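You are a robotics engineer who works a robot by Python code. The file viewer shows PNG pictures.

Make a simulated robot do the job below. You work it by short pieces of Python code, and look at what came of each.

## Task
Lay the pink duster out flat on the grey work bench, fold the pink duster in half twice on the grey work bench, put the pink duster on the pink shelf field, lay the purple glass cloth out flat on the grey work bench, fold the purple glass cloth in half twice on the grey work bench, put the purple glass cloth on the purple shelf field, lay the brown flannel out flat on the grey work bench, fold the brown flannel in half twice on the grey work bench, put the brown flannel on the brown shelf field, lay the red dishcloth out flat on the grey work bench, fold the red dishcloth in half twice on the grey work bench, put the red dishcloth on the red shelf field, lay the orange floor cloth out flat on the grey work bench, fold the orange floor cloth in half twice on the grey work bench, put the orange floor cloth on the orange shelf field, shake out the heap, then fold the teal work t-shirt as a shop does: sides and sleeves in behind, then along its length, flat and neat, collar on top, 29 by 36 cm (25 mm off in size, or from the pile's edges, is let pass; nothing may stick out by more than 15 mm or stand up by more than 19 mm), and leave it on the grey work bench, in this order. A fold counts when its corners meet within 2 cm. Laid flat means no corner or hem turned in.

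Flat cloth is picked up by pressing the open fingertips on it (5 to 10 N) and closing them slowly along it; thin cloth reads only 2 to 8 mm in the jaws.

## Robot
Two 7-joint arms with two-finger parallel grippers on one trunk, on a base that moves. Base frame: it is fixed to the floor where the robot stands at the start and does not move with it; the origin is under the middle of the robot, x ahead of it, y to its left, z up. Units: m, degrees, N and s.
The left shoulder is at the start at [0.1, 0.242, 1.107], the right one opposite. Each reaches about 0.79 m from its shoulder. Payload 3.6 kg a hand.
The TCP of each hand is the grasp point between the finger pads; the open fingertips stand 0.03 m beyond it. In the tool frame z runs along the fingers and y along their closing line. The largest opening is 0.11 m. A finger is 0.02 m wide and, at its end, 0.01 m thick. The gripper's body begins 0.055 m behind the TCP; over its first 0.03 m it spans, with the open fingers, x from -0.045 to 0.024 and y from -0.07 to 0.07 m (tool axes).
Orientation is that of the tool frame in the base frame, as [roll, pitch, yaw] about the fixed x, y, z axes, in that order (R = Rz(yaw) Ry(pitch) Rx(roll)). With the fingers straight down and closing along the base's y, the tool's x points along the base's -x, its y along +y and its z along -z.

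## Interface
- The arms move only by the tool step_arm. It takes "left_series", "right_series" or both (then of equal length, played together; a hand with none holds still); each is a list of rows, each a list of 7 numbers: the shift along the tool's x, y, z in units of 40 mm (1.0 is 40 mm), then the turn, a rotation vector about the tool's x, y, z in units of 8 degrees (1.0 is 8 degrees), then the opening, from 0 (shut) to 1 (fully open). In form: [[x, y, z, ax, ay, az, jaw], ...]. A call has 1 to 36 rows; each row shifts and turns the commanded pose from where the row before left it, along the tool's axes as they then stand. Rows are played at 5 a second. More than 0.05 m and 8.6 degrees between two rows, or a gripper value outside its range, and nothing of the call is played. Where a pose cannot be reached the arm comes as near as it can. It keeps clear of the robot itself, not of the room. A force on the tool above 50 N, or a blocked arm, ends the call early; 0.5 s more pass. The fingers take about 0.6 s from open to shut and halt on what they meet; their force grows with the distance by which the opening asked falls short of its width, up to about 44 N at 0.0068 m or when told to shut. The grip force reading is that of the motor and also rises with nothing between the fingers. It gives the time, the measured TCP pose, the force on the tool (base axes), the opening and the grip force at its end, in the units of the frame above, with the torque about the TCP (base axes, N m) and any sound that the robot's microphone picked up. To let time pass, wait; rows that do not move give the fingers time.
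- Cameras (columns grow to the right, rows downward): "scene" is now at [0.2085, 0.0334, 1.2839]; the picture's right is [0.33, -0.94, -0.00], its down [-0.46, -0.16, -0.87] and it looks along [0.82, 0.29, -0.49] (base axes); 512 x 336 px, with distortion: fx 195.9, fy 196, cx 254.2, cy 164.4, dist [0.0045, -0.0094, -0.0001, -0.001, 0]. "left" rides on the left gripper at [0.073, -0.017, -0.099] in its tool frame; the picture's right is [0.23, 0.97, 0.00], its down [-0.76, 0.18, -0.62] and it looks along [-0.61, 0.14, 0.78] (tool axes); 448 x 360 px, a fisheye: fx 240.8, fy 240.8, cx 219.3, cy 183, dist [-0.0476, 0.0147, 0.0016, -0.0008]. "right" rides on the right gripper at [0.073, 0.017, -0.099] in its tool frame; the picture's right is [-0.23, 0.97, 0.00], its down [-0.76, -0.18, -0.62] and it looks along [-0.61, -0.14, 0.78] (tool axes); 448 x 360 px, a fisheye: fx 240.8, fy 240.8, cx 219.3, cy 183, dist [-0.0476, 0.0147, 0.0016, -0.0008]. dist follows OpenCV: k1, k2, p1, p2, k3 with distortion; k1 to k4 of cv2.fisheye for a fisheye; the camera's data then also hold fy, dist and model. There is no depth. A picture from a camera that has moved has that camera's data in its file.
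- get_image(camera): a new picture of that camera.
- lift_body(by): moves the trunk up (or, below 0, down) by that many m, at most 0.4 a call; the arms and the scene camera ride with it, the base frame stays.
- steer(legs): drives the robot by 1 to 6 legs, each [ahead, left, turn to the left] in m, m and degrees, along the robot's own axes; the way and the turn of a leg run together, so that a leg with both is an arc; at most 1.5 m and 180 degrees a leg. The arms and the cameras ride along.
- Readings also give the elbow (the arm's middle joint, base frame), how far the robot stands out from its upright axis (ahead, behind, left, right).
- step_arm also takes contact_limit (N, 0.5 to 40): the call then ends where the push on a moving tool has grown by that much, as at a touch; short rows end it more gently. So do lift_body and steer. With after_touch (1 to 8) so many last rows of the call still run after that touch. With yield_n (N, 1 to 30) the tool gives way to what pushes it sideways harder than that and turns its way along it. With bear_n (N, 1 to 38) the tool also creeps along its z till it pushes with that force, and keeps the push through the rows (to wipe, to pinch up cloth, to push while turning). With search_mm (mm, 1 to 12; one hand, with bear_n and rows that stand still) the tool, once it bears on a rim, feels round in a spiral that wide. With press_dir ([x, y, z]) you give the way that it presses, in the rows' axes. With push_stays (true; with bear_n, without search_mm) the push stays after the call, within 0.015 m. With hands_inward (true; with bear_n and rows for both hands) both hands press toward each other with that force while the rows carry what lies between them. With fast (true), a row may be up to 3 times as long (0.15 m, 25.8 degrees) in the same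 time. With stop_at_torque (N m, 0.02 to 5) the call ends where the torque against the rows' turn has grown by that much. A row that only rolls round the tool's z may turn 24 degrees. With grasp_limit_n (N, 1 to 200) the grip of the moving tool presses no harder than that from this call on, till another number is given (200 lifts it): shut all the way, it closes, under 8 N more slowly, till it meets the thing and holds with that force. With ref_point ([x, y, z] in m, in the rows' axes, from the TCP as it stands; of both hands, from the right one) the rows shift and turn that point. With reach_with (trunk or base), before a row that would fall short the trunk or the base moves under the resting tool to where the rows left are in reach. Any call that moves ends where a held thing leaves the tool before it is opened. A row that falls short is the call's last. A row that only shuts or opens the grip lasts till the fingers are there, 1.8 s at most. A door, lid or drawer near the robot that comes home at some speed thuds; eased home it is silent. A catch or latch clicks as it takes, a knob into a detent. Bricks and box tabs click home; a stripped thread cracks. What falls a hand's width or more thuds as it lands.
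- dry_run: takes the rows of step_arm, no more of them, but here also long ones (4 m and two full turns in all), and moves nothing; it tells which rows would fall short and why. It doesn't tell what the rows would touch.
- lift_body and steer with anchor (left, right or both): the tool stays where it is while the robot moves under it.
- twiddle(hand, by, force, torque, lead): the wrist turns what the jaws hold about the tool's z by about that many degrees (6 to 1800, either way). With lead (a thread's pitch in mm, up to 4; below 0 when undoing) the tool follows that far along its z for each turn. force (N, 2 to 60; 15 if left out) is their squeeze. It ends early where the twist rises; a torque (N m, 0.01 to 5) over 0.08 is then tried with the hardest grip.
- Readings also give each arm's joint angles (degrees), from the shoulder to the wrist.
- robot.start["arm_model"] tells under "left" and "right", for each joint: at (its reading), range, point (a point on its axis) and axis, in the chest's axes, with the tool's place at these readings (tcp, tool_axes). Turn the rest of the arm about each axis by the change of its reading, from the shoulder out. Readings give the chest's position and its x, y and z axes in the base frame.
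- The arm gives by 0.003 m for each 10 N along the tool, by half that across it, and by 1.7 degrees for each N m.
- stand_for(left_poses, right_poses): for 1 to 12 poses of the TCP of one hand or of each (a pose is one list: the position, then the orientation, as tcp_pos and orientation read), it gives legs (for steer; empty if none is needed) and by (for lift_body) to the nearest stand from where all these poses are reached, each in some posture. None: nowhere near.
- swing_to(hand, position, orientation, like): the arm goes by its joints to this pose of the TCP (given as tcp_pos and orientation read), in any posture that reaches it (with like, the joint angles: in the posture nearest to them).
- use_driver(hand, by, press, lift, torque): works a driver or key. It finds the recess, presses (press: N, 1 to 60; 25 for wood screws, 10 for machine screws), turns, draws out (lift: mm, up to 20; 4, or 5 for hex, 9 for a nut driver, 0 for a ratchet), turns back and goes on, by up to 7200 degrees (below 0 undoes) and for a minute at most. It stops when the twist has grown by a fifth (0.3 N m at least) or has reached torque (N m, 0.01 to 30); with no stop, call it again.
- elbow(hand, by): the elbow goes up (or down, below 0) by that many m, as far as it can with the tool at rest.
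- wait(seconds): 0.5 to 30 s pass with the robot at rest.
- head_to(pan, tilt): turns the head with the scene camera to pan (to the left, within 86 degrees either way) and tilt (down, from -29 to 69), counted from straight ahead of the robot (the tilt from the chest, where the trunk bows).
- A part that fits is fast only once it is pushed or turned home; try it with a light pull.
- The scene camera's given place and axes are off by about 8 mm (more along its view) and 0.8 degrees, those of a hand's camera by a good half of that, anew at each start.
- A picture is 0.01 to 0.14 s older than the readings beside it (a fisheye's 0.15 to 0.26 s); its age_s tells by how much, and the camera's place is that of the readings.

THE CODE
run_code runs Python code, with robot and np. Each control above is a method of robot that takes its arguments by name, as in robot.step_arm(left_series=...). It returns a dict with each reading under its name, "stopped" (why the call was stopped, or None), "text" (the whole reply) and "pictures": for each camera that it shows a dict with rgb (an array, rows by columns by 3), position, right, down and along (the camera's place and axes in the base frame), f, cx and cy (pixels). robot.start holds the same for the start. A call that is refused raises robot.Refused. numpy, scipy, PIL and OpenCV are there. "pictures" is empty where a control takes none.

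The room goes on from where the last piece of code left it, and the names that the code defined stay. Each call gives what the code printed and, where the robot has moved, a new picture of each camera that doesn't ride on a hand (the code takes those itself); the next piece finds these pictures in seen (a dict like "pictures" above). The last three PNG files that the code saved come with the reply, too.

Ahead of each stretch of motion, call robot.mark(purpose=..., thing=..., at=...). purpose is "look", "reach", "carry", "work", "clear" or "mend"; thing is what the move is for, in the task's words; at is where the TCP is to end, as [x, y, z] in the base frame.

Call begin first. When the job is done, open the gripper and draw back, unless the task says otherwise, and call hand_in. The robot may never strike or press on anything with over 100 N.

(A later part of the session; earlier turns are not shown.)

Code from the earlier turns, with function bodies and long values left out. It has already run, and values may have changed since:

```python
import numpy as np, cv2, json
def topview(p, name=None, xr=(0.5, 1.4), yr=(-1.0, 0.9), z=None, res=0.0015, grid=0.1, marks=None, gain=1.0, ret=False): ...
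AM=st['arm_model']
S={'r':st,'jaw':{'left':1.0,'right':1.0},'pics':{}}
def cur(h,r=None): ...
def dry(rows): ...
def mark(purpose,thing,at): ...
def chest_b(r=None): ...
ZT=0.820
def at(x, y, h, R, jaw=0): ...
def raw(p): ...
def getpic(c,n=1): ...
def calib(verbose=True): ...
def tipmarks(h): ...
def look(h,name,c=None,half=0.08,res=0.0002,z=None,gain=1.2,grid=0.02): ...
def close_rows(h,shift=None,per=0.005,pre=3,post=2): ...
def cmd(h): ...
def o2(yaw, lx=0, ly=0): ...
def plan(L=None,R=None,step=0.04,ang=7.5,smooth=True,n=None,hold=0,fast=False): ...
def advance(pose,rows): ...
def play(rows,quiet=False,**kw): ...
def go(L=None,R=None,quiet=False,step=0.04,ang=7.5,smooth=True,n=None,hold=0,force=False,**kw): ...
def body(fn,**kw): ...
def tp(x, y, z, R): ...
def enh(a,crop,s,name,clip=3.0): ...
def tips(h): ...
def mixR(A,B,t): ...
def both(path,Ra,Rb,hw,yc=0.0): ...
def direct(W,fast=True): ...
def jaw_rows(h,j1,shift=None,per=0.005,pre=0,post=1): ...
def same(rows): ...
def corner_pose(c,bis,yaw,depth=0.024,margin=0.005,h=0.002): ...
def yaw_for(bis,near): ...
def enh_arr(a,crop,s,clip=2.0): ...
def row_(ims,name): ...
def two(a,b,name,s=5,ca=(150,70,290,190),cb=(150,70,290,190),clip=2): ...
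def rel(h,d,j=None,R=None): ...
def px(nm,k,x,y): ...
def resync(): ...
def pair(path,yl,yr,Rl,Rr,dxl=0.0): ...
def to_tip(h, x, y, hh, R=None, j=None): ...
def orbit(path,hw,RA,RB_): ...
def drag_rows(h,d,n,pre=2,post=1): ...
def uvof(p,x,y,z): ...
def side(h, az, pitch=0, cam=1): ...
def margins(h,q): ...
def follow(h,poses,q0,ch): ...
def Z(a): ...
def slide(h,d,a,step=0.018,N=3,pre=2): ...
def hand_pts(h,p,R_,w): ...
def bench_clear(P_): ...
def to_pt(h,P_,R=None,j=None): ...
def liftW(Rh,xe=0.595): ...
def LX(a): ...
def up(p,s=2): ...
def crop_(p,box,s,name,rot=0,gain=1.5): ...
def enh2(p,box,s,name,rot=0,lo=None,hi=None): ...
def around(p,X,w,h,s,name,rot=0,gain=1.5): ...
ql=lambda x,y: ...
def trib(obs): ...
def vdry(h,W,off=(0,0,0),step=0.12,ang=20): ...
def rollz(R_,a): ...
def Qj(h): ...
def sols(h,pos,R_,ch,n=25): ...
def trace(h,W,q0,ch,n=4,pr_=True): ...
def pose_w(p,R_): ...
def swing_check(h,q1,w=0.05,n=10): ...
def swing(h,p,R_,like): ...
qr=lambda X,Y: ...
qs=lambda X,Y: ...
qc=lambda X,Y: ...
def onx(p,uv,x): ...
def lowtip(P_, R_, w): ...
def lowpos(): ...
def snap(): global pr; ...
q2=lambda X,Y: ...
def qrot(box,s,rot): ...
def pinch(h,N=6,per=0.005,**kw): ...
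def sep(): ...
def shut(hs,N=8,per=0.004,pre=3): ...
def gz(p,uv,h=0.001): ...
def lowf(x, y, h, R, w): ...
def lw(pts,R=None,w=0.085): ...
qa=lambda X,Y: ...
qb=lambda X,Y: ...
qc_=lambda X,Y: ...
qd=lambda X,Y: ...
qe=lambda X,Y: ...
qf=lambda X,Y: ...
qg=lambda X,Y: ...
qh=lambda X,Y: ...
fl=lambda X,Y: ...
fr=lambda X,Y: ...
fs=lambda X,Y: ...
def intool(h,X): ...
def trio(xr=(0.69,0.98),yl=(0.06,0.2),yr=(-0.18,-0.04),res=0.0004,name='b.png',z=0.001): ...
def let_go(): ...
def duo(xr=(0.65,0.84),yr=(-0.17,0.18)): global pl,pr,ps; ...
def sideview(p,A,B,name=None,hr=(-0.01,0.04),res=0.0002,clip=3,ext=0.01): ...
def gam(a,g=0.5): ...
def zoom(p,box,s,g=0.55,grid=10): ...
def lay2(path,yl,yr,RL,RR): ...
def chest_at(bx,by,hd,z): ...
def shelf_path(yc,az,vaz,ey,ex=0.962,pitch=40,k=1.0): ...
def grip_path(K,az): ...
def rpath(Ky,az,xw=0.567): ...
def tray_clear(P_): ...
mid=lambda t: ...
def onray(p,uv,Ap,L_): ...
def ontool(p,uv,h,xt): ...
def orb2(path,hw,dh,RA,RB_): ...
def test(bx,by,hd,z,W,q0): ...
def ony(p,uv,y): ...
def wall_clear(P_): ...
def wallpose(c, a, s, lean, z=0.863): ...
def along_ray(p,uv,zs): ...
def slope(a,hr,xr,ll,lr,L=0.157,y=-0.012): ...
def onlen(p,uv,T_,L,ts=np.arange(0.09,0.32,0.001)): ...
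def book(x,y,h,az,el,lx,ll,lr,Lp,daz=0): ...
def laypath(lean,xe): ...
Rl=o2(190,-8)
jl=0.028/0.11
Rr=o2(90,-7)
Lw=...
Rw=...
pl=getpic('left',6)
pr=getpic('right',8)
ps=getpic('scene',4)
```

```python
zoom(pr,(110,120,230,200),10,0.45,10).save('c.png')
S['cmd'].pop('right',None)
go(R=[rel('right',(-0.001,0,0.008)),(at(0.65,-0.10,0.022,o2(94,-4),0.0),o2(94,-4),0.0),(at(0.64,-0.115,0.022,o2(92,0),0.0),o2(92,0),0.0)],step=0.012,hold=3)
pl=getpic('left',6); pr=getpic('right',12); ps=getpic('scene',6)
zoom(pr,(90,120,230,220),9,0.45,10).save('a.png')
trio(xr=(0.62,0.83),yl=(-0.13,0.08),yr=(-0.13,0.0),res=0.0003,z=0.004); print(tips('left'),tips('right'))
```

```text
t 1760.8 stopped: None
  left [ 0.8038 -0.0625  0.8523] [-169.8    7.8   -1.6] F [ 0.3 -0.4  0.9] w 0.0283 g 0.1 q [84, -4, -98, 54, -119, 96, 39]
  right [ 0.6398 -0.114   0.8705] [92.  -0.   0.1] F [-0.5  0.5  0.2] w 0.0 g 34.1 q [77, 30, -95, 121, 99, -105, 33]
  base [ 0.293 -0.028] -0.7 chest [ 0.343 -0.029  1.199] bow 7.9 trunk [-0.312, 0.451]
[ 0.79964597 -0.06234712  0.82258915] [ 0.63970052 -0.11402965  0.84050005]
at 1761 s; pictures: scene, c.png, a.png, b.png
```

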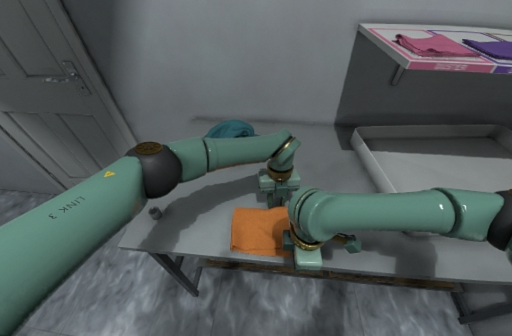

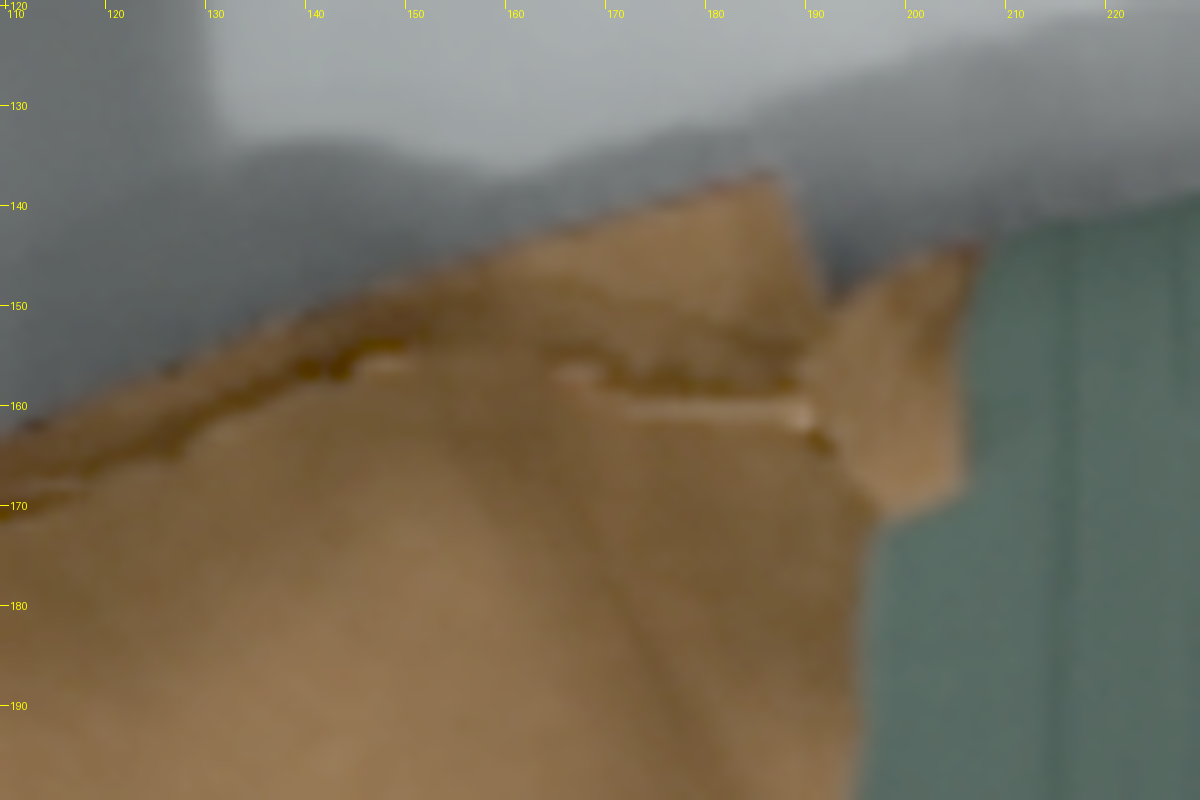

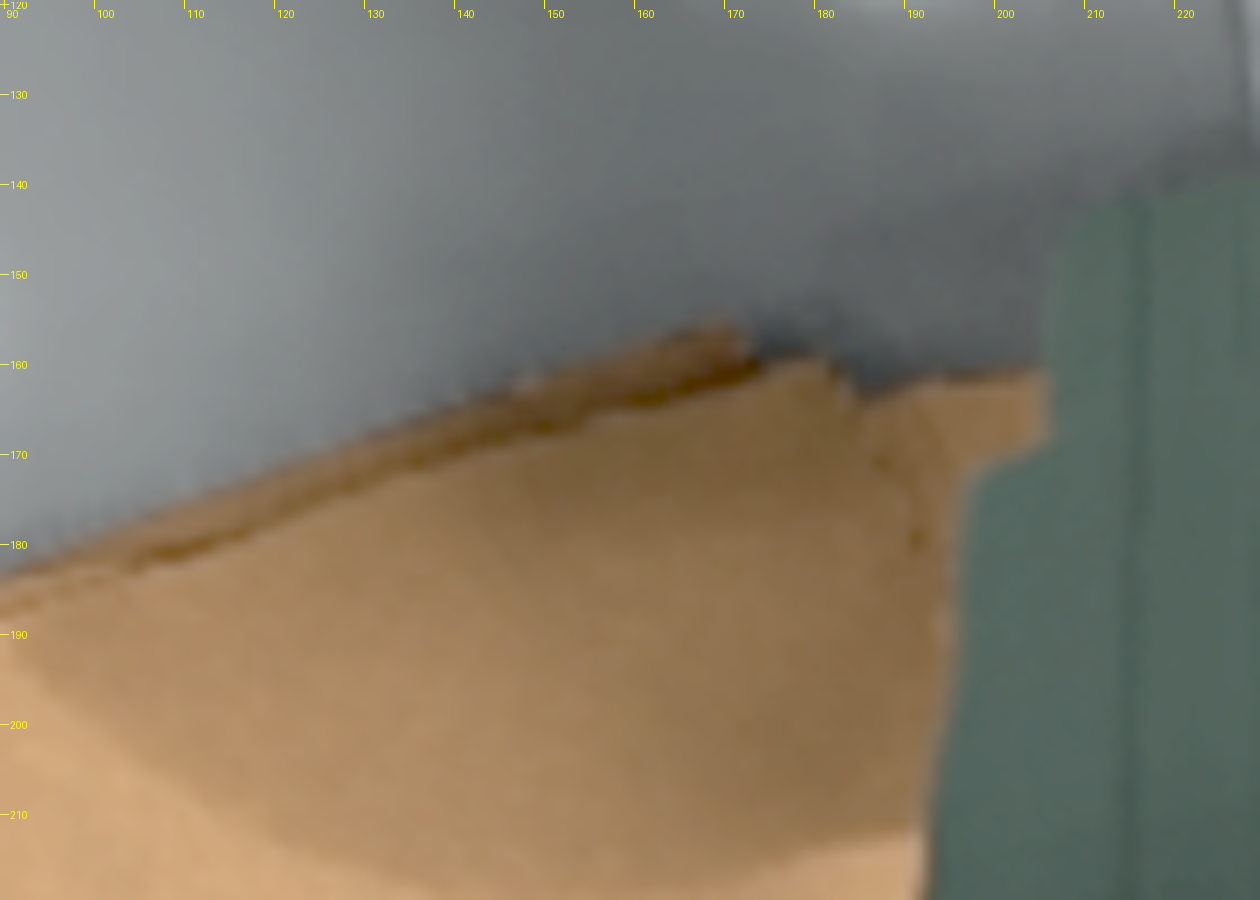

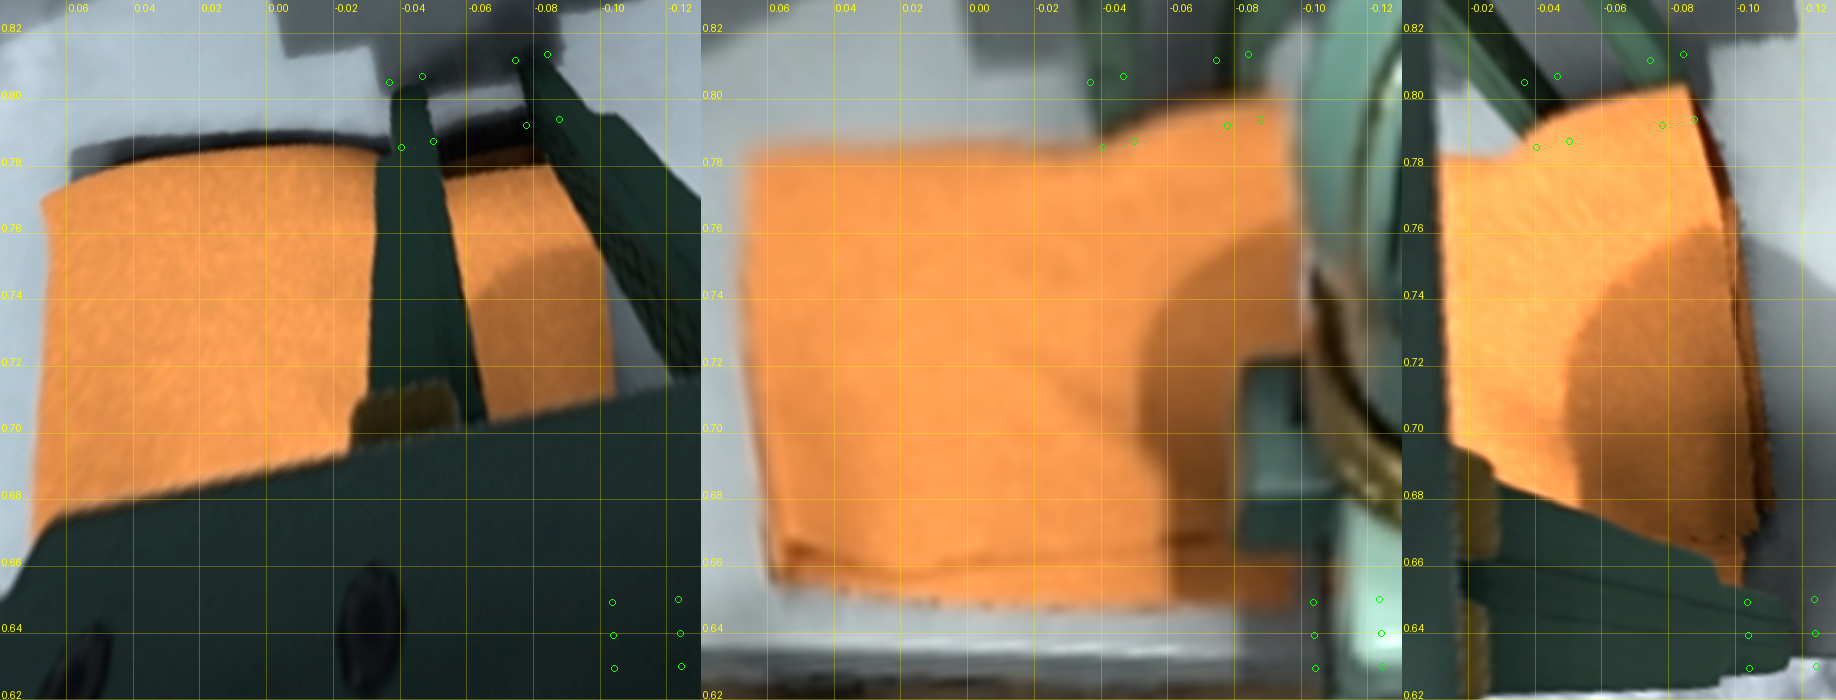

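```python
def uaz(az): return np.array([np.cos(np.radians(az)),np.sin(np.radians(az)),0])
SL=side('left',-45,32,1); SR=side('right',45,32,-1)
jl=0.026/0.11
M1=np.array([0.662,0.056,ZT+0.022])
Lw=[rel('left',(0.006,0,0.02)),(at(0.79,0.03,0.06,o2(210,5),jl),o2(210,5),jl),(tp(0.70,0.10,0.885,mixR(o2(225,5),SL,0.55)),mixR(o2(225,5),SL,0.55),jl),(tp(*(M1-0.035*uaz(-45)+[0,0,0.012]),SL),SL,jl)]
Rm=mixR(cmd('right')[1],SR,0.5)
Rw=[rel('right',(0,0,0.004)),rel('right',(-0.003,-0.004,0.01),0.1),(tp(0.63,-0.12,0.85,Rm),Rm,0.2),(tp(0.625,-0.11,0.85,SR),SR,0.03/0.11)]
rows=plan(L=Lw,R=Rw,step=0.035); print(len(rows['left']),dry(rows))
# whole later path
def cpath(P,hw=0.07,yc=-0.02,pl_=32,azs=45):
    L=[];R=[]
    for x,h,pt in P:
        a=side('left',-azs,pt,1); b=side('right',azs,pt,-1)
        L.append((tp(x,yc+hw,ZT+h,a),a,0)); R.append((tp(x,yc-hw,ZT+h,b),b,0))
    return dict(L=L,R=R)
C=cpath([(0.68,0.02,32),(0.74,0.12,45),(0.74,0.27,60),(0.61,0.26,60),(0.61,0.2,60),(0.72,0.17,60),(0.82,0.125,60),(0.75,0.11,50),(0.68,0.02,32)])
print(vdry('left',Lw+C['L'])); print(vdry('right',Rw+C['R']))
```

```text
14 left hand would fall short: row 10, 11, 12, 13, 14 (row 10: joint 5 at its end (1 is at the shoulder); short by 0.012 m and 3.0 degrees; another posture of the arm reaches the last pose; with reach_with the robot looks for a place from which the rows are in reach)
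left hand would fall short: row 4, 5, 6, 9, 10, 13 (row 4: joint 5 at its end (1 is at the shoulder); short by 0.006 m and 2.0 degrees; another posture of the arm reaches the last pose; with reach_with the robot looks for a place from which the rows are in reach)
right hand would fall short: row 9, 11 (row 9: joint 4 at its end (1 is at the shoulder); short by 0.055 m and 0.0 degrees; another posture of the arm reaches the last pose; with reach_with the robot looks for a place from which the rows are in reach)
at 1761 s; pictures: scene
```

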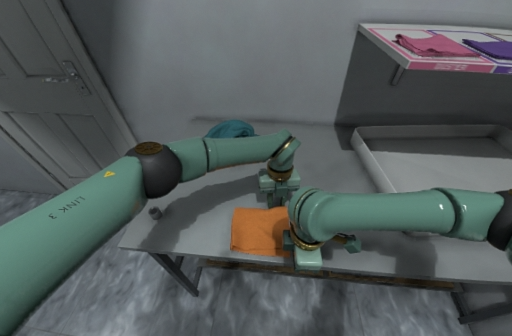

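```python
am=robot.start['arm_model']
for h in('left','right'): print(h,[j['range'] for j in am[h]['joints']] if 'joints' in am[h] else am[h].keys())
ch=chest_b()
ql=S['r']['left_joint angles']; qr=S['r']['right_joint angles']
print('left'); _=trace('left',[cur('left')+(0,)]+Lw+C['L'],ql,ch)
print('right'); _=trace('right',[cur('right')+(0,)]+Rw+C['R'],qr,ch)
```

```text
left dict_keys(['at', 'range', 'point', 'axis', 'slides', 'tcp', 'tool_axes'])
right dict_keys(['at', 'range', 'point', 'axis', 'slides', 'tcp', 'tool_axes'])
left
   [  84   -4  -99   53 -119   96   39] e 0.000 elbow [0.66 0.16 1.12]
   [  86   -4  -98   53 -118   98   38] e 0.000 elbow [0.67 0.16 1.13]
   [  90   21  -97   93 -132   95   76] e 0.000 elbow [0.66 0.29 1.15]
   [  70   58  -89  136 -160   70  113] e 0.000 elbow [0.54 0.46 1.11]
   [ -22   24  -12  139 -160   56   51] e 0.015 elbow [0.25 0.34 0.93]
   [ -14   13  -13  130 -162   63   41] e 0.003 elbow [0.28 0.28 0.9 ]
   [  53   49  -63  134 -161   75  103] e 0.016 elbow [0.53 0.43 1.05]
   [  87   40  -60  127 -138  110   93] e 0.000 elbow [0.62 0.39 1.16]
   [  98   38  -66  142 -126  111  113] e 0.036 elbow [0.63 0.38 1.21]
   [ 126   37 -110  142 -114   67  133] e 0.047 elbow [0.6  0.38 1.31]
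   [ 129   37 -128  134 -126   48  139] e 0.029 elbow [0.6  0.38 1.32]
   [ 120   31 -130  110 -113   37  123] e 0.000 elbow [0.63 0.35 1.28]
   [ 111   42 -127  130 -156   45  150] e 0.000 elbow [0.61 0.4  1.24]
   [ -14   13  -13  130 -162   63   41] e 0.015 elbow [0.28 0.28 0.9 ]
right
   [  77   29  -95  121   99 -105   33] e 0.000 elbow [ 0.62 -0.4   1.09]
   [  77   30  -95  121  100 -105   33] e 0.000 elbow [ 0.63 -0.4   1.09]
   [  78   31  -95  123  101 -105   34] e 0.000 elbow [ 0.62 -0.41  1.1 ]
   [ 64  44 -97 141  52 -94  17] e 0.000 elbow [ 0.56 -0.47  1.06]
   [  49   57 -102  139  -10  -54   -2] e 0.003 elbow [ 0.48 -0.52  1.05]
   [  55   51 -100  130   -3  -50   -4] e 0.000 elbow [ 0.51 -0.5   1.04]
   [  87   47 -100  132   51  -60  -16] e 0.000 elbow [ 0.59 -0.48  1.15]
   [119  40 -96 125 109 -76 -25] e 0.000 elbow [ 0.6  -0.45  1.29]
   [114  36 -83 142 117 -92   1] e 0.027 elbow [ 0.62 -0.43  1.28]
   [  66   23  -53  142  126 -147   22] e 0.037 elbow [ 0.62 -0.37  1.05]
   [  41   11  -31  131  110 -162   -5] e 0.020 elbow [ 0.55 -0.32  0.95]
   [  37   -9  -13  108   71 -144  -55] e 0.000 elbow [ 0.53 -0.22  0.94]
   [  19   -5  -15  128   65 -130  -63] e 0.000 elbow [ 0.45 -0.24  0.9 ]
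   [ -13    6  -14  130   49  -68 -106] e 0.000 elbow [ 0.27 -0.29  0.9 ]
at 1761 s; pictures: none, as the robot has not moved
```

```python
print(np.round(AM['left']['range']).tolist())
def mk(azs,pt,pth):
    SL=side('left',-azs,pt,1); SR=side('right',azs,pt,-1)
    m=mixR(o2(225,5),SL,0.55)
    Lw=[(at(0.79,0.03,0.06,o2(210,5),jl),o2(210,5),jl),(tp(0.70,0.10,0.885,m),m,jl),(tp(*(M1-0.035*uaz(-azs)+[0,0,0.012]),SL),SL,jl)]
    Rm=mixR(cmd('right')[1],SR,0.5)
    Rw=[(tp(0.63,-0.12,0.85,Rm),Rm,0.2),(tp(0.625,-0.11,0.85,SR),SR,0.03/0.11)]
    C=cpath([(0.68,0.02,pt),(0.74,0.12,(pt+pth)/2),(0.74,0.27,pth),(0.74,0.2,pth),(0.82,0.125,pth),(0.75,0.11,(pt+pth)/2),(0.68,0.02,pt)],azs=azs)
    return Lw+C['L'],Rw+C['R']
for off in[(0,0,0),(0,0,-0.05),(0,0,-0.1),(0.05,0,-0.05),(0.1,0,0),(0.1,0,-0.05)]:
  for azs in(30,45,60):
    for pt,pth in[(35,45),(42,60)]:
        a,b=mk(azs,pt,pth); ta=vdry('left',a,off); tb=vdry('right',b,off)
        print(off,azs,pt,pth,'L','ok' if 'every row' in ta else ta[28:90],'| R','ok' if 'every row' in tb else tb[29:90])
```

```text
[[-66.0, 170.0], [-23.0, 147.0], [-147.0, 147.0], [2.0, 144.0], [-164.0, 164.0], [-164.0, 164.0], [-172.0, 172.0]]
(0, 0, 0) 30 35 45 L row 4, 5, 6, 7, 9, 10, 11 (row 4: joint 5 at its end (1 is at  | R row 7 (row 7: the arm would meet the other arm; short by 0.01
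(0, 0, 0) 30 42 60 L row 4, 5, 6, 9, 10 (row 4: joint 5 at its end (1 is at the sho | R row 7 (row 7: the arm would meet the other arm; short by 0.03
(0, 0, 0) 45 35 45 L row 4, 5, 6, 9, 10 (row 4: joint 5 at its end (1 is at the sho | R ok
(0, 0, 0) 45 42 60 L row 4, 5, 10 (row 4: joint 5 at its end (1 is at the shoulder) | R row 8 (row 8: the arm would meet the other arm; short by 0.03
(0, 0, 0) 60 35 45 L ok | R ok
(0, 0, 0) 60 42 60 L ok | R row 8, 9, 10 (row 8: the arm would meet the other arm; short 
(0, 0, -0.05) 30 35 45 L row 4, 5, 6, 7, 8, 9, 10, 11 (row 4: joint 5 at its end (1 is  | R ok
(0, 0, -0.05) 30 42 60 L row 4, 5, 6, 9, 10 (row 4: joint 5 at its end (1 is at the sho | R row 7 (row 7: the arm would meet the other arm; short by 0.02
(0, 0, -0.05) 45 35 45 L row 4, 5, 6, 9, 10 (row 4: joint 5 at its end (1 is at the sho | R ok
(0, 0, -0.05) 45 42 60 L row 4, 5, 9, 10 (row 4: joint 5 at its end (1 is at the should | R ok
(0, 0, -0.05) 60 35 45 L ok | R ok
(0, 0, -0.05) 60 42 60 L ok | R row 8 (row 8: the arm would meet the other arm; short by 0.03
(0, 0, -0.1) 30 35 45 L row 4, 5, 6, 7, 8, 9, 10, 11 (row 4: joint 5 at its end (1 is  | R ok
(0, 0, -0.1) 30 42 60 L row 4, 5, 6, 9, 10 (row 4: joint 5 at its end (1 is at the sho | R ok
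(0, 0, -0.1) 45 35 45 L row 4, 5, 6, 9, 10 (row 4: joint 5 at its end (1 is at the sho | R ok
(0, 0, -0.1) 45 42 60 L row 4, 5, 6, 9, 10 (row 4: joint 5 at its end (1 is at the sho | R ok
(0, 0, -0.1) 60 35 45 L ok | R ok
(0, 0, -0.1) 60 42 60 L ok | R ok
(0.05, 0, -0.05) 30 35 45 L row 4, 5, 6, 7, 9, 10, 11 (row 4: joint 5 at its end (1 is at  | R row 7 (row 7: the arm would meet the other arm; short by 0.08
(0.05, 0, -0.05) 30 42 60 L row 4, 5, 6, 9, 10 (row 4: joint 5 at its end (1 is at the sho | R row 7, 8, 9 (row 7: the arm would meet the other arm; short b
(0.05, 0, -0.05) 45 35 45 L row 4, 5 (row 4: joint 5 at its end (1 is at the shoulder); sh | R row 8 (row 8: the arm would meet the other arm; short by 0.04
(0.05, 0, -0.05) 45 42 60 L row 4, 5, 10 (row 4: joint 5 at its end (1 is at the shoulder) | R row 7, 8, 9, 10 (row 7: the arm would meet the other arm; sho
(0.05, 0, -0.05) 60 35 45 L ok | R row 8 (row 8: the arm would meet the other arm; short by 0.03
(0.05, 0, -0.05) 60 42 60 L ok | R row 7, 8, 9, 10 (row 7: the arm would meet the other arm; sho
(0.1, 0, 0) 30 35 45 L row 5, 6, 10, 11 (row 5: joint 5 at its end (1 is at the shoul | R row 5, 6, 7, 8 (row 5: the arm would meet the other arm; shor
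(0.1, 0, 0) 30 42 60 L row 4, 5, 10 (row 4: joint 5 at its end (1 is at the shoulder) | R row 5, 6, 7, 8 (row 5: the arm would meet the other arm; shor
(0.1, 0, 0) 45 35 45 L ok | R row 6, 7, 8, 9 (row 6: the arm would meet the other arm; shor
(0.1, 0, 0) 45 42 60 L ok | R row 5, 6, 7, 8, 9 (row 5: the arm would meet the other arm; s
(0.1, 0, 0) 60 35 45 L ok | R row 6, 7, 8, 9 (row 6: the arm would meet the other arm; shor
(0.1, 0, 0) 60 42 60 L ok | R row 6, 7, 8, 9 (row 6: the arm would meet the other arm; shor
(0.1, 0, -0.05) 30 35 45 L row 4, 5, 6, 7, 10, 11 (row 4: joint 5 at its end (1 is at the | R row 5, 6, 7, 8 (row 5: the arm would meet the other arm; shor
(0.1, 0, -0.05) 30 42 60 L row 4, 5, 10 (row 4: joint 5 at its end (1 is at the shoulder) | R row 5, 6, 7, 8 (row 5: the arm would meet the other arm; shor
(0.1, 0, -0.05) 45 35 45 L ok | R row 6, 7, 8, 9 (row 6: the arm would meet the other arm; shor
(0.1, 0, -0.05) 45 42 60 L ok | R row 6, 7, 8, 9 (row 6: the arm would meet the other arm; shor
(0.1, 0, -0.05) 60 35 45 L ok | R row 6, 7, 8 (row 6: the arm would meet the other arm; short b
(0.1, 0, -0.05) 60 42 60 L ok | R row 6, 7, 8, 9 (row 6: the arm would meet the other arm; shor
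at 1761 s; pictures: scene
```

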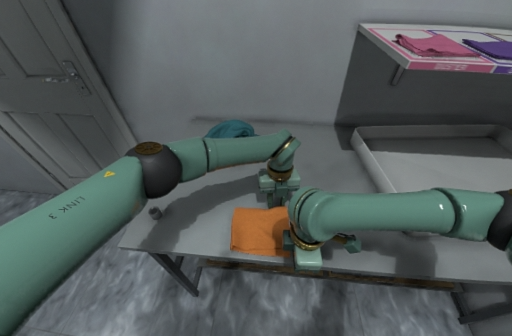

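```python
SL=side('left',-60,33,1); SR=side('right',55,33,-1); jl=0.026/0.11
mark('mend','orange floor cloth',tp(*M1,SL))
body('lift_body',by=0.05)
m=mixR(cmd('left')[1],SL,0.6); m0=mixR(cmd('left')[1],SL,0.25)
Lw=[(tp(0.77,0.04,0.885,m0),m0,jl),(tp(0.69,0.105,0.88,m),m,jl),(tp(*(M1-0.04*uaz(-60)+[0,0,0.008]),SL),SL,jl)]
Rm=mixR(cmd('right')[1],SR,0.35); Rm2=mixR(cmd('right')[1],SR,0.7)
Rw=[(tp(0.635,-0.12,0.885,Rm),Rm,0.1),(tp(0.63,-0.122,0.87,Rm2),Rm2,0.2),(tp(0.625,-0.12,0.852,SR),SR,0.03/0.11)]
print([bench_clear(hand_pts(h,*W_[-1][:2],0.03)) for h,W_ in(('left',Lw),('right',Rw))])
go(L=Lw,R=Rw,step=0.035,hold=2)
pl=getpic('left',10); pr=getpic('right',10); ps=getpic('scene',5)
zoom(pl,(130,70,310,230),6,0.5,10).rotate(90,expand=True).save('a.png'); zoom(pr,(130,70,310,230),6,0.5,10).rotate(-90,expand=True).save('b.png')
topview(ps,'c.png',xr=(0.60,0.84),yr=(-0.16,0.13),res=0.0003,grid=0.02,gain=1.4,z=ZT+0.004); print(tips('left'),tips('right'))
```

```text
[(0.009, 28), (0.0146, 31)]
t 1765.5 stopped: None
  left [0.6287 0.1132 0.8678] [-150.2    0.4   57.2] F [ 0.3 -0.7  0.1] w 0.0263 g 0.1 q [27, 64, -74, 122, -162, 14, 107]
  right [ 0.61   -0.1417  0.8691] [144.9  -0.3 -57.1] F [-1.1  0.4  0.3] w 0.0301 g 0.1 q [53, 58, -108, 127, -22, -32, -2]
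  base [ 0.293 -0.028] -0.7 chest [ 0.329 -0.031  1.248] bow 5.6 trunk [-0.362, 0.401]
[0.64113816 0.09128483 0.85154915] [ 0.62454295 -0.12118882  0.85280499]
at 1766 s; pictures: scene, a.png, b.png, c.png
```

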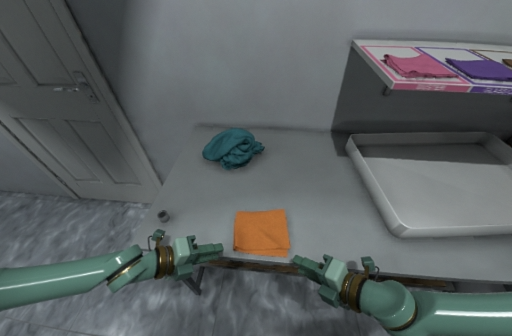

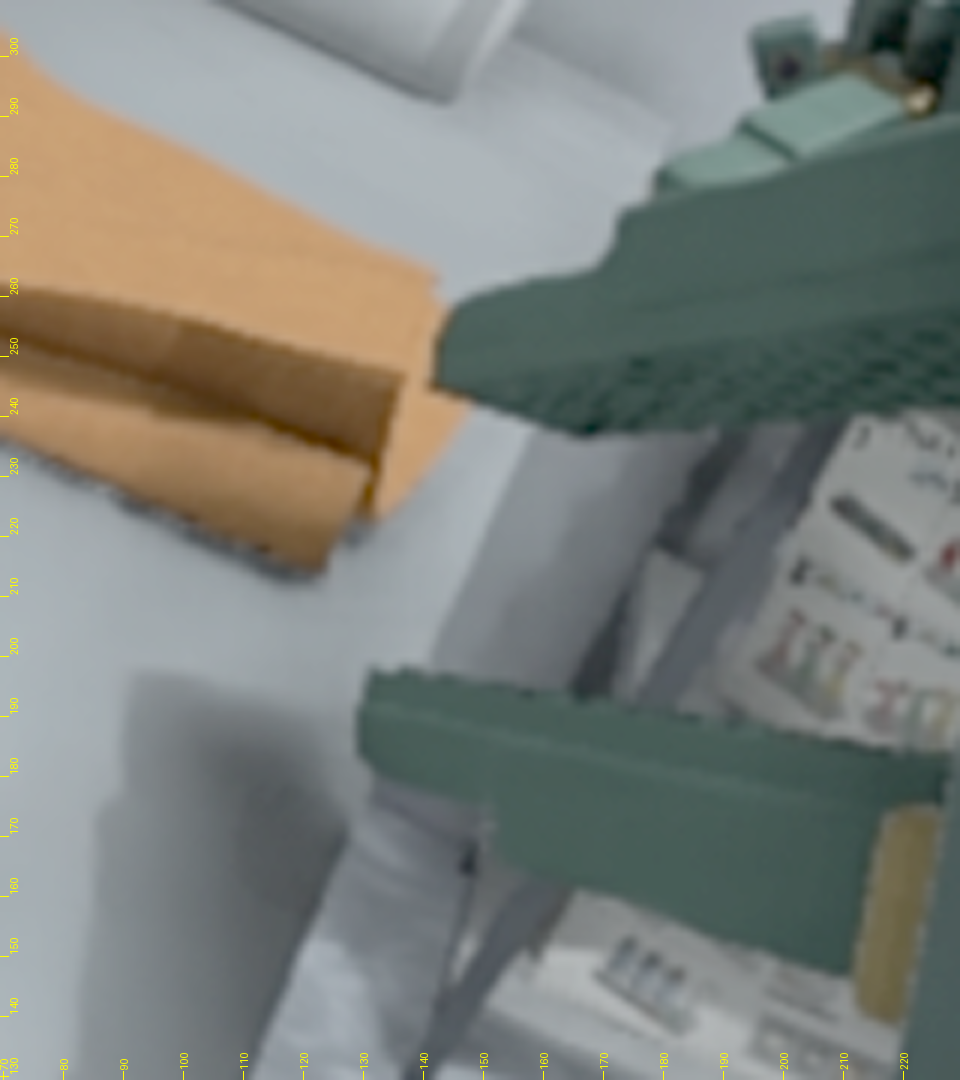

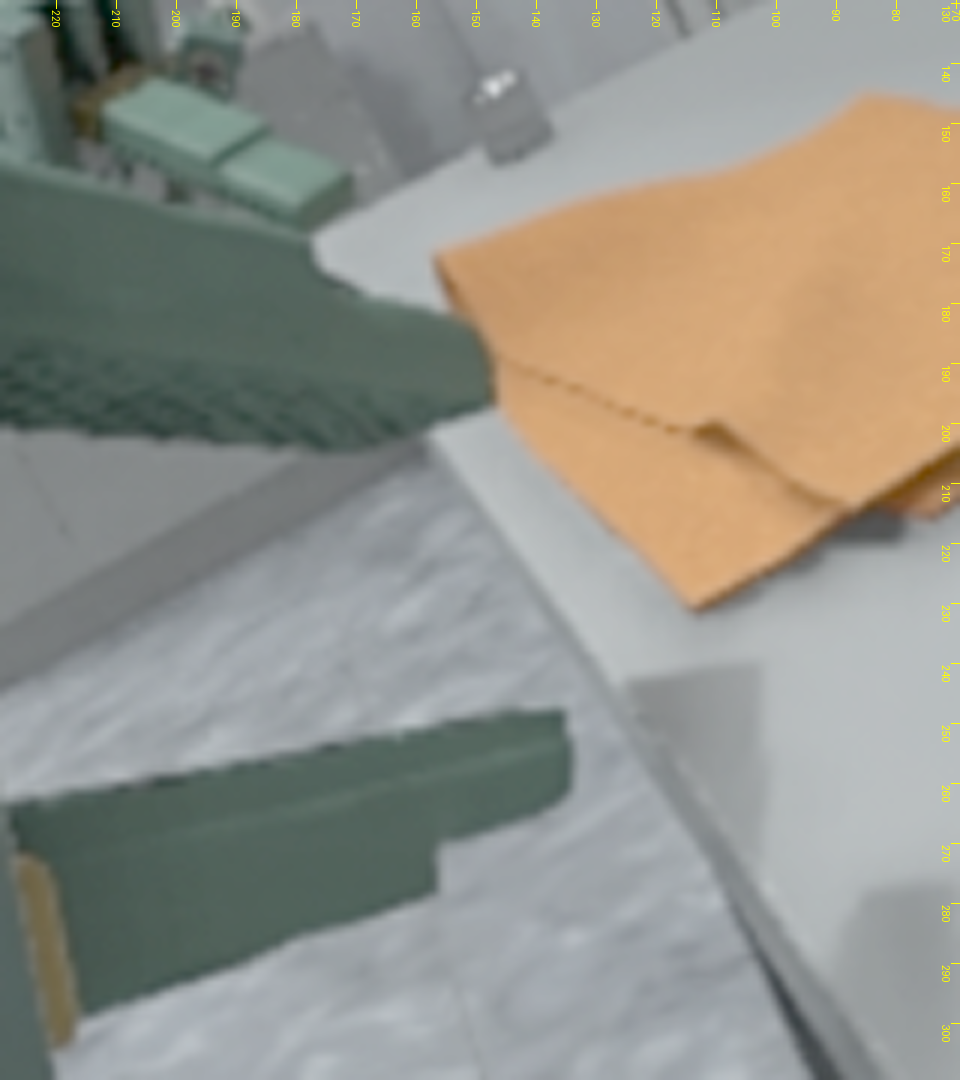

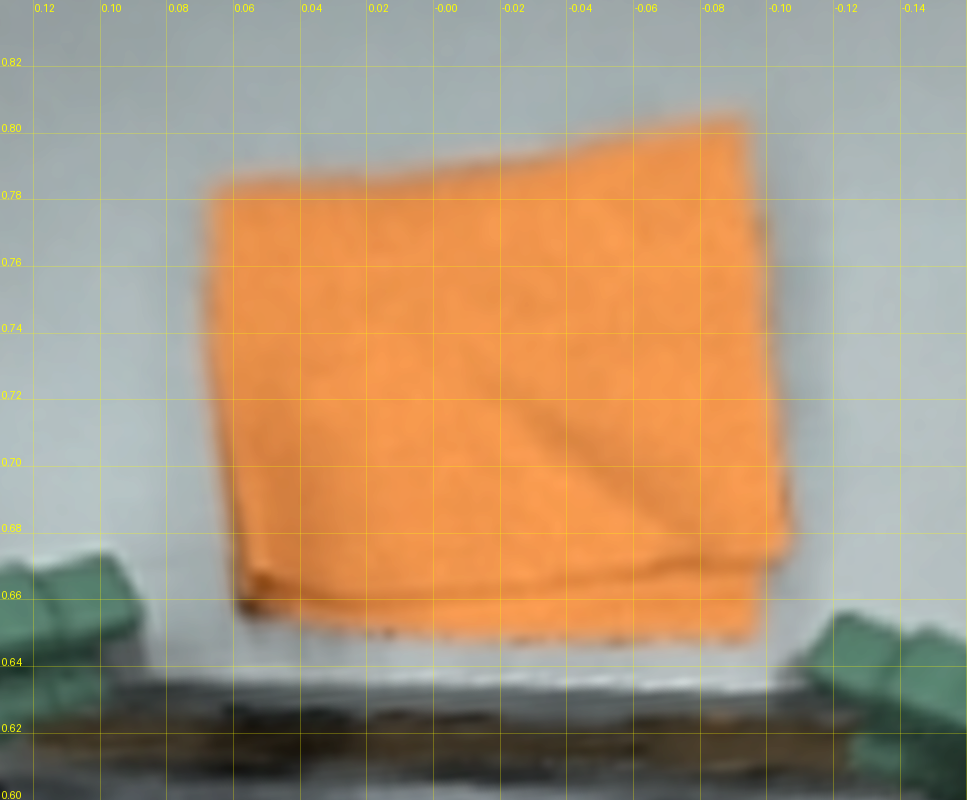

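```python
print(trib([(pl,(247,136.5)),(pr,(172.5,156.5))]))
for n_,uv in(('bot top',(232.5,131.5)),('bot low',(214,123)),('mid',(223,127.5))):
    print(n_,[gz(pl,uv,h)[0].round(4) for h in(0.002,0.006,0.01,0.014,0.018)])
print(gz(pr,(231,113.5),0.001),gz(pr,(216,73),0.001),gz(pr,(214,86),0.005))
zoom(pr,(180,50,250,130),14,0.6,10).rotate(-90,expand=True).save('b.png')
```

```text
(array([0.6575, 0.0453, 0.8488]), array([1.3, 0.8]))
bot top [array([0.6569, 0.009 , 0.822 ]), array([0.6564, 0.0195, 0.826 ]), array([0.6558, 0.03  , 0.83  ]), array([0.6552, 0.0406, 0.834 ]), array([0.6546, 0.0511, 0.838 ])]
bot low [array([0.654 , 0.0539, 0.822 ]), array([0.6536, 0.0622, 0.826 ]), array([0.6531, 0.0705, 0.83  ]), array([0.6527, 0.0789, 0.834 ]), array([0.6522, 0.0872, 0.838 ])]
mid [array([0.655 , 0.0339, 0.822 ]), array([0.6545, 0.0432, 0.826 ]), array([0.654 , 0.0525, 0.83  ]), array([0.6535, 0.0618, 0.834 ]), array([0.653 , 0.0711, 0.838 ])]
[[ 0.65081198 -0.09585263  0.821     ]] [[ 0.68251607 -0.10851326  0.821     ]] [[ 0.67509351 -0.10233474  0.825     ]]
at 1766 s; pictures: b.png
```

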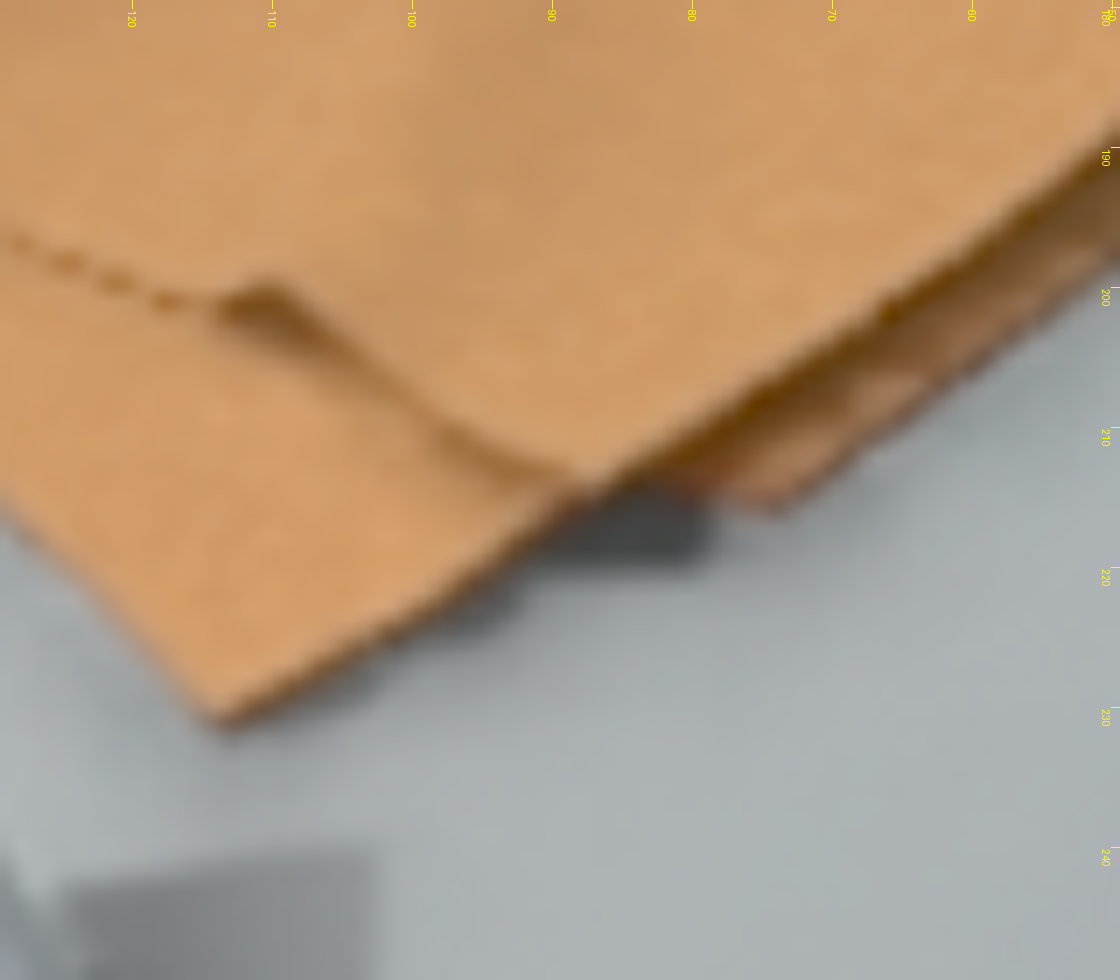

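```python
SL2=side('left',-78,58,1); jl=0.024/0.11
G=np.array([0.6645,0.041,0.8405]); a_=SL2[:,2]
m=mixR(cmd('left')[1],SL2,0.6)
Lw=[to_pt('left',np.array([0.652,0.072,0.866]),m,jl),to_pt('left',G-0.022*a_,SL2,jl),to_pt('left',G-0.008*a_,SL2,jl)]
go(L=Lw,step=0.015,hold=1)
pl=getpic('left',10); pr=getpic('right',10)
zoom(pl,(160,90,290,200),8,0.5,10).rotate(90,expand=True).save('a.png'); zoom(pr,(130,110,220,200),10,0.5,10).rotate(-90,expand=True).save('b.png'); print(tips('left'))
```

```text
t 1767.6 stopped: None
  left [0.6578 0.059  0.8721] [-168.1   -0.    32.1] F [0.1 0.  0.1] w 0.0243 g 0.1 q [60, 47, -91, 118, -137, 53, 72]
  right [ 0.6101 -0.1419  0.8691] [144.9  -0.3 -57.1] F [ 0.2 -1.2 -0.5] w 0.0301 g 0.0 q [53, 58, -108, 127, -22, -32, -2]
  base [ 0.293 -0.028] -0.7 chest [ 0.328 -0.031  1.248] bow 5.6 trunk [-0.362, 0.401]
[0.66110998 0.04342858 0.84668634]
at 1768 s; pictures: scene, a.png, b.png
```

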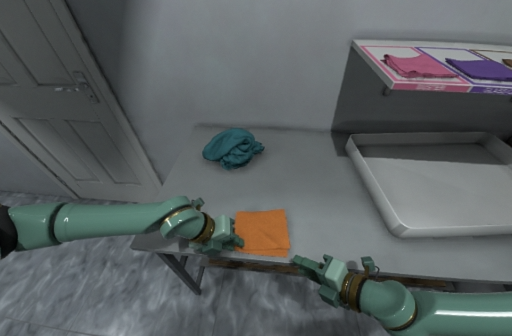

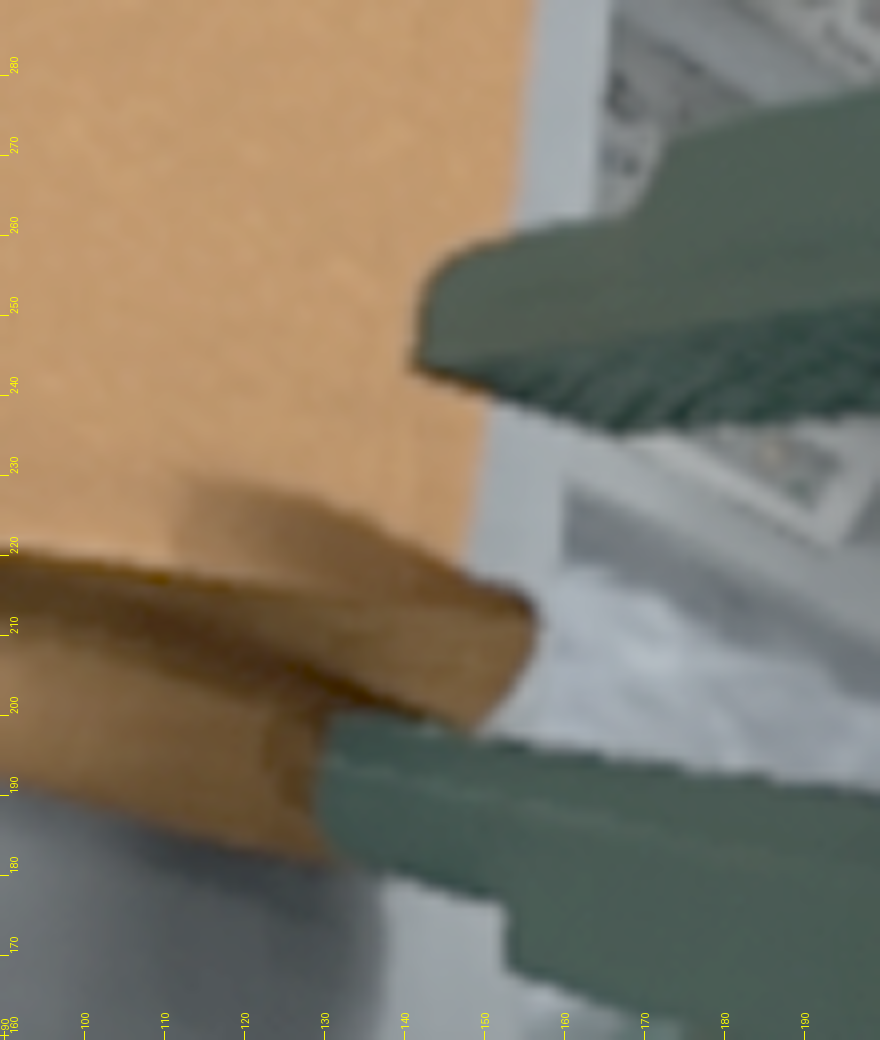

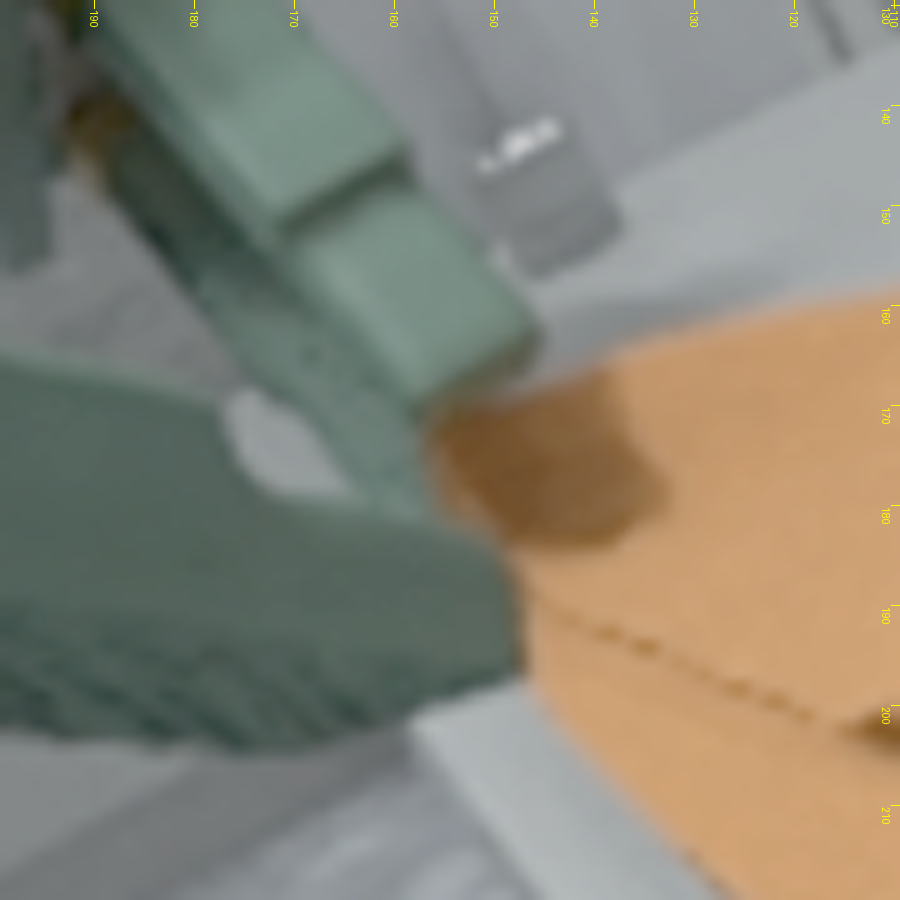

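```python
go(L=[rel('left',0.008*a_+[0.003,-0.0005,0.0005])],quiet=True)
play({'left':close_rows('left',pre=0,post=3,per=0.005)})
pl0=getpic('left',4)
SL3=side('left',-68,45,1)
go(L=[to_pt('left',np.array([0.668,0.043,0.86]),mixR(SL2,SL3,0.4),0),to_pt('left',np.array([0.682,0.047,0.895]),SL3,0)],step=0.015,hold=3)
pl=getpic('left',6); pr=getpic('right',10); ps=getpic('scene',4)
row_([zoom(pl0,(160,90,290,200),5,0.5,10).rotate(90,expand=True),zoom(pl,(130,50,290,200),4,0.5,10).rotate(90,expand=True)],'a.png'); zoom(pr,(110,50,270,200),7,0.5,10).rotate(-90,expand=True).save('b.png'); zoom(ps,(210,180,310,275),10,0.7,10).save('c.png'); print(tips('left'))
```

```text
t 1771.2 stopped: None
  left [0.6623 0.054  0.8649] [-1.68e+02  1.00e-01  3.21e+01] F [ 0.6 -0.5 -0.4] w 0.002 g 44.5 q [60, 46, -91, 116, -136, 53, 71]
  right [ 0.6101 -0.142   0.8691] [144.9  -0.3 -57.1] F [0.4 0.  0.9] w 0.0301 g 0.0 q [53, 58, -108, 127, -22, -32, -2]
  base [ 0.293 -0.028] -0.7 chest [ 0.328 -0.031  1.248] bow 5.6 trunk [-0.362, 0.401]
t 1772.7 stopped: None
  left [0.6749 0.0681 0.9181] [-158.3    0.3   44.9] F [-0.1 -0.4 -0.2] w 0.002 g 43.9 q [53, 55, -81, 123, -137, 42, 81]
  right [ 0.6101 -0.142   0.8691] [144.9  -0.3 -57.1] F [-0.7  0.7  0.1] w 0.0301 g 0.1 q [53, 58, -108, 127, -22, -32, -2]
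  base [ 0.293 -0.028] -0.7 chest [ 0.328 -0.031  1.248] bow 5.6 trunk [-0.362, 0.401]
[0.6826222  0.04841738 0.8968501 ]
at 1773 s; pictures: scene, a.png, b.png, c.png
```

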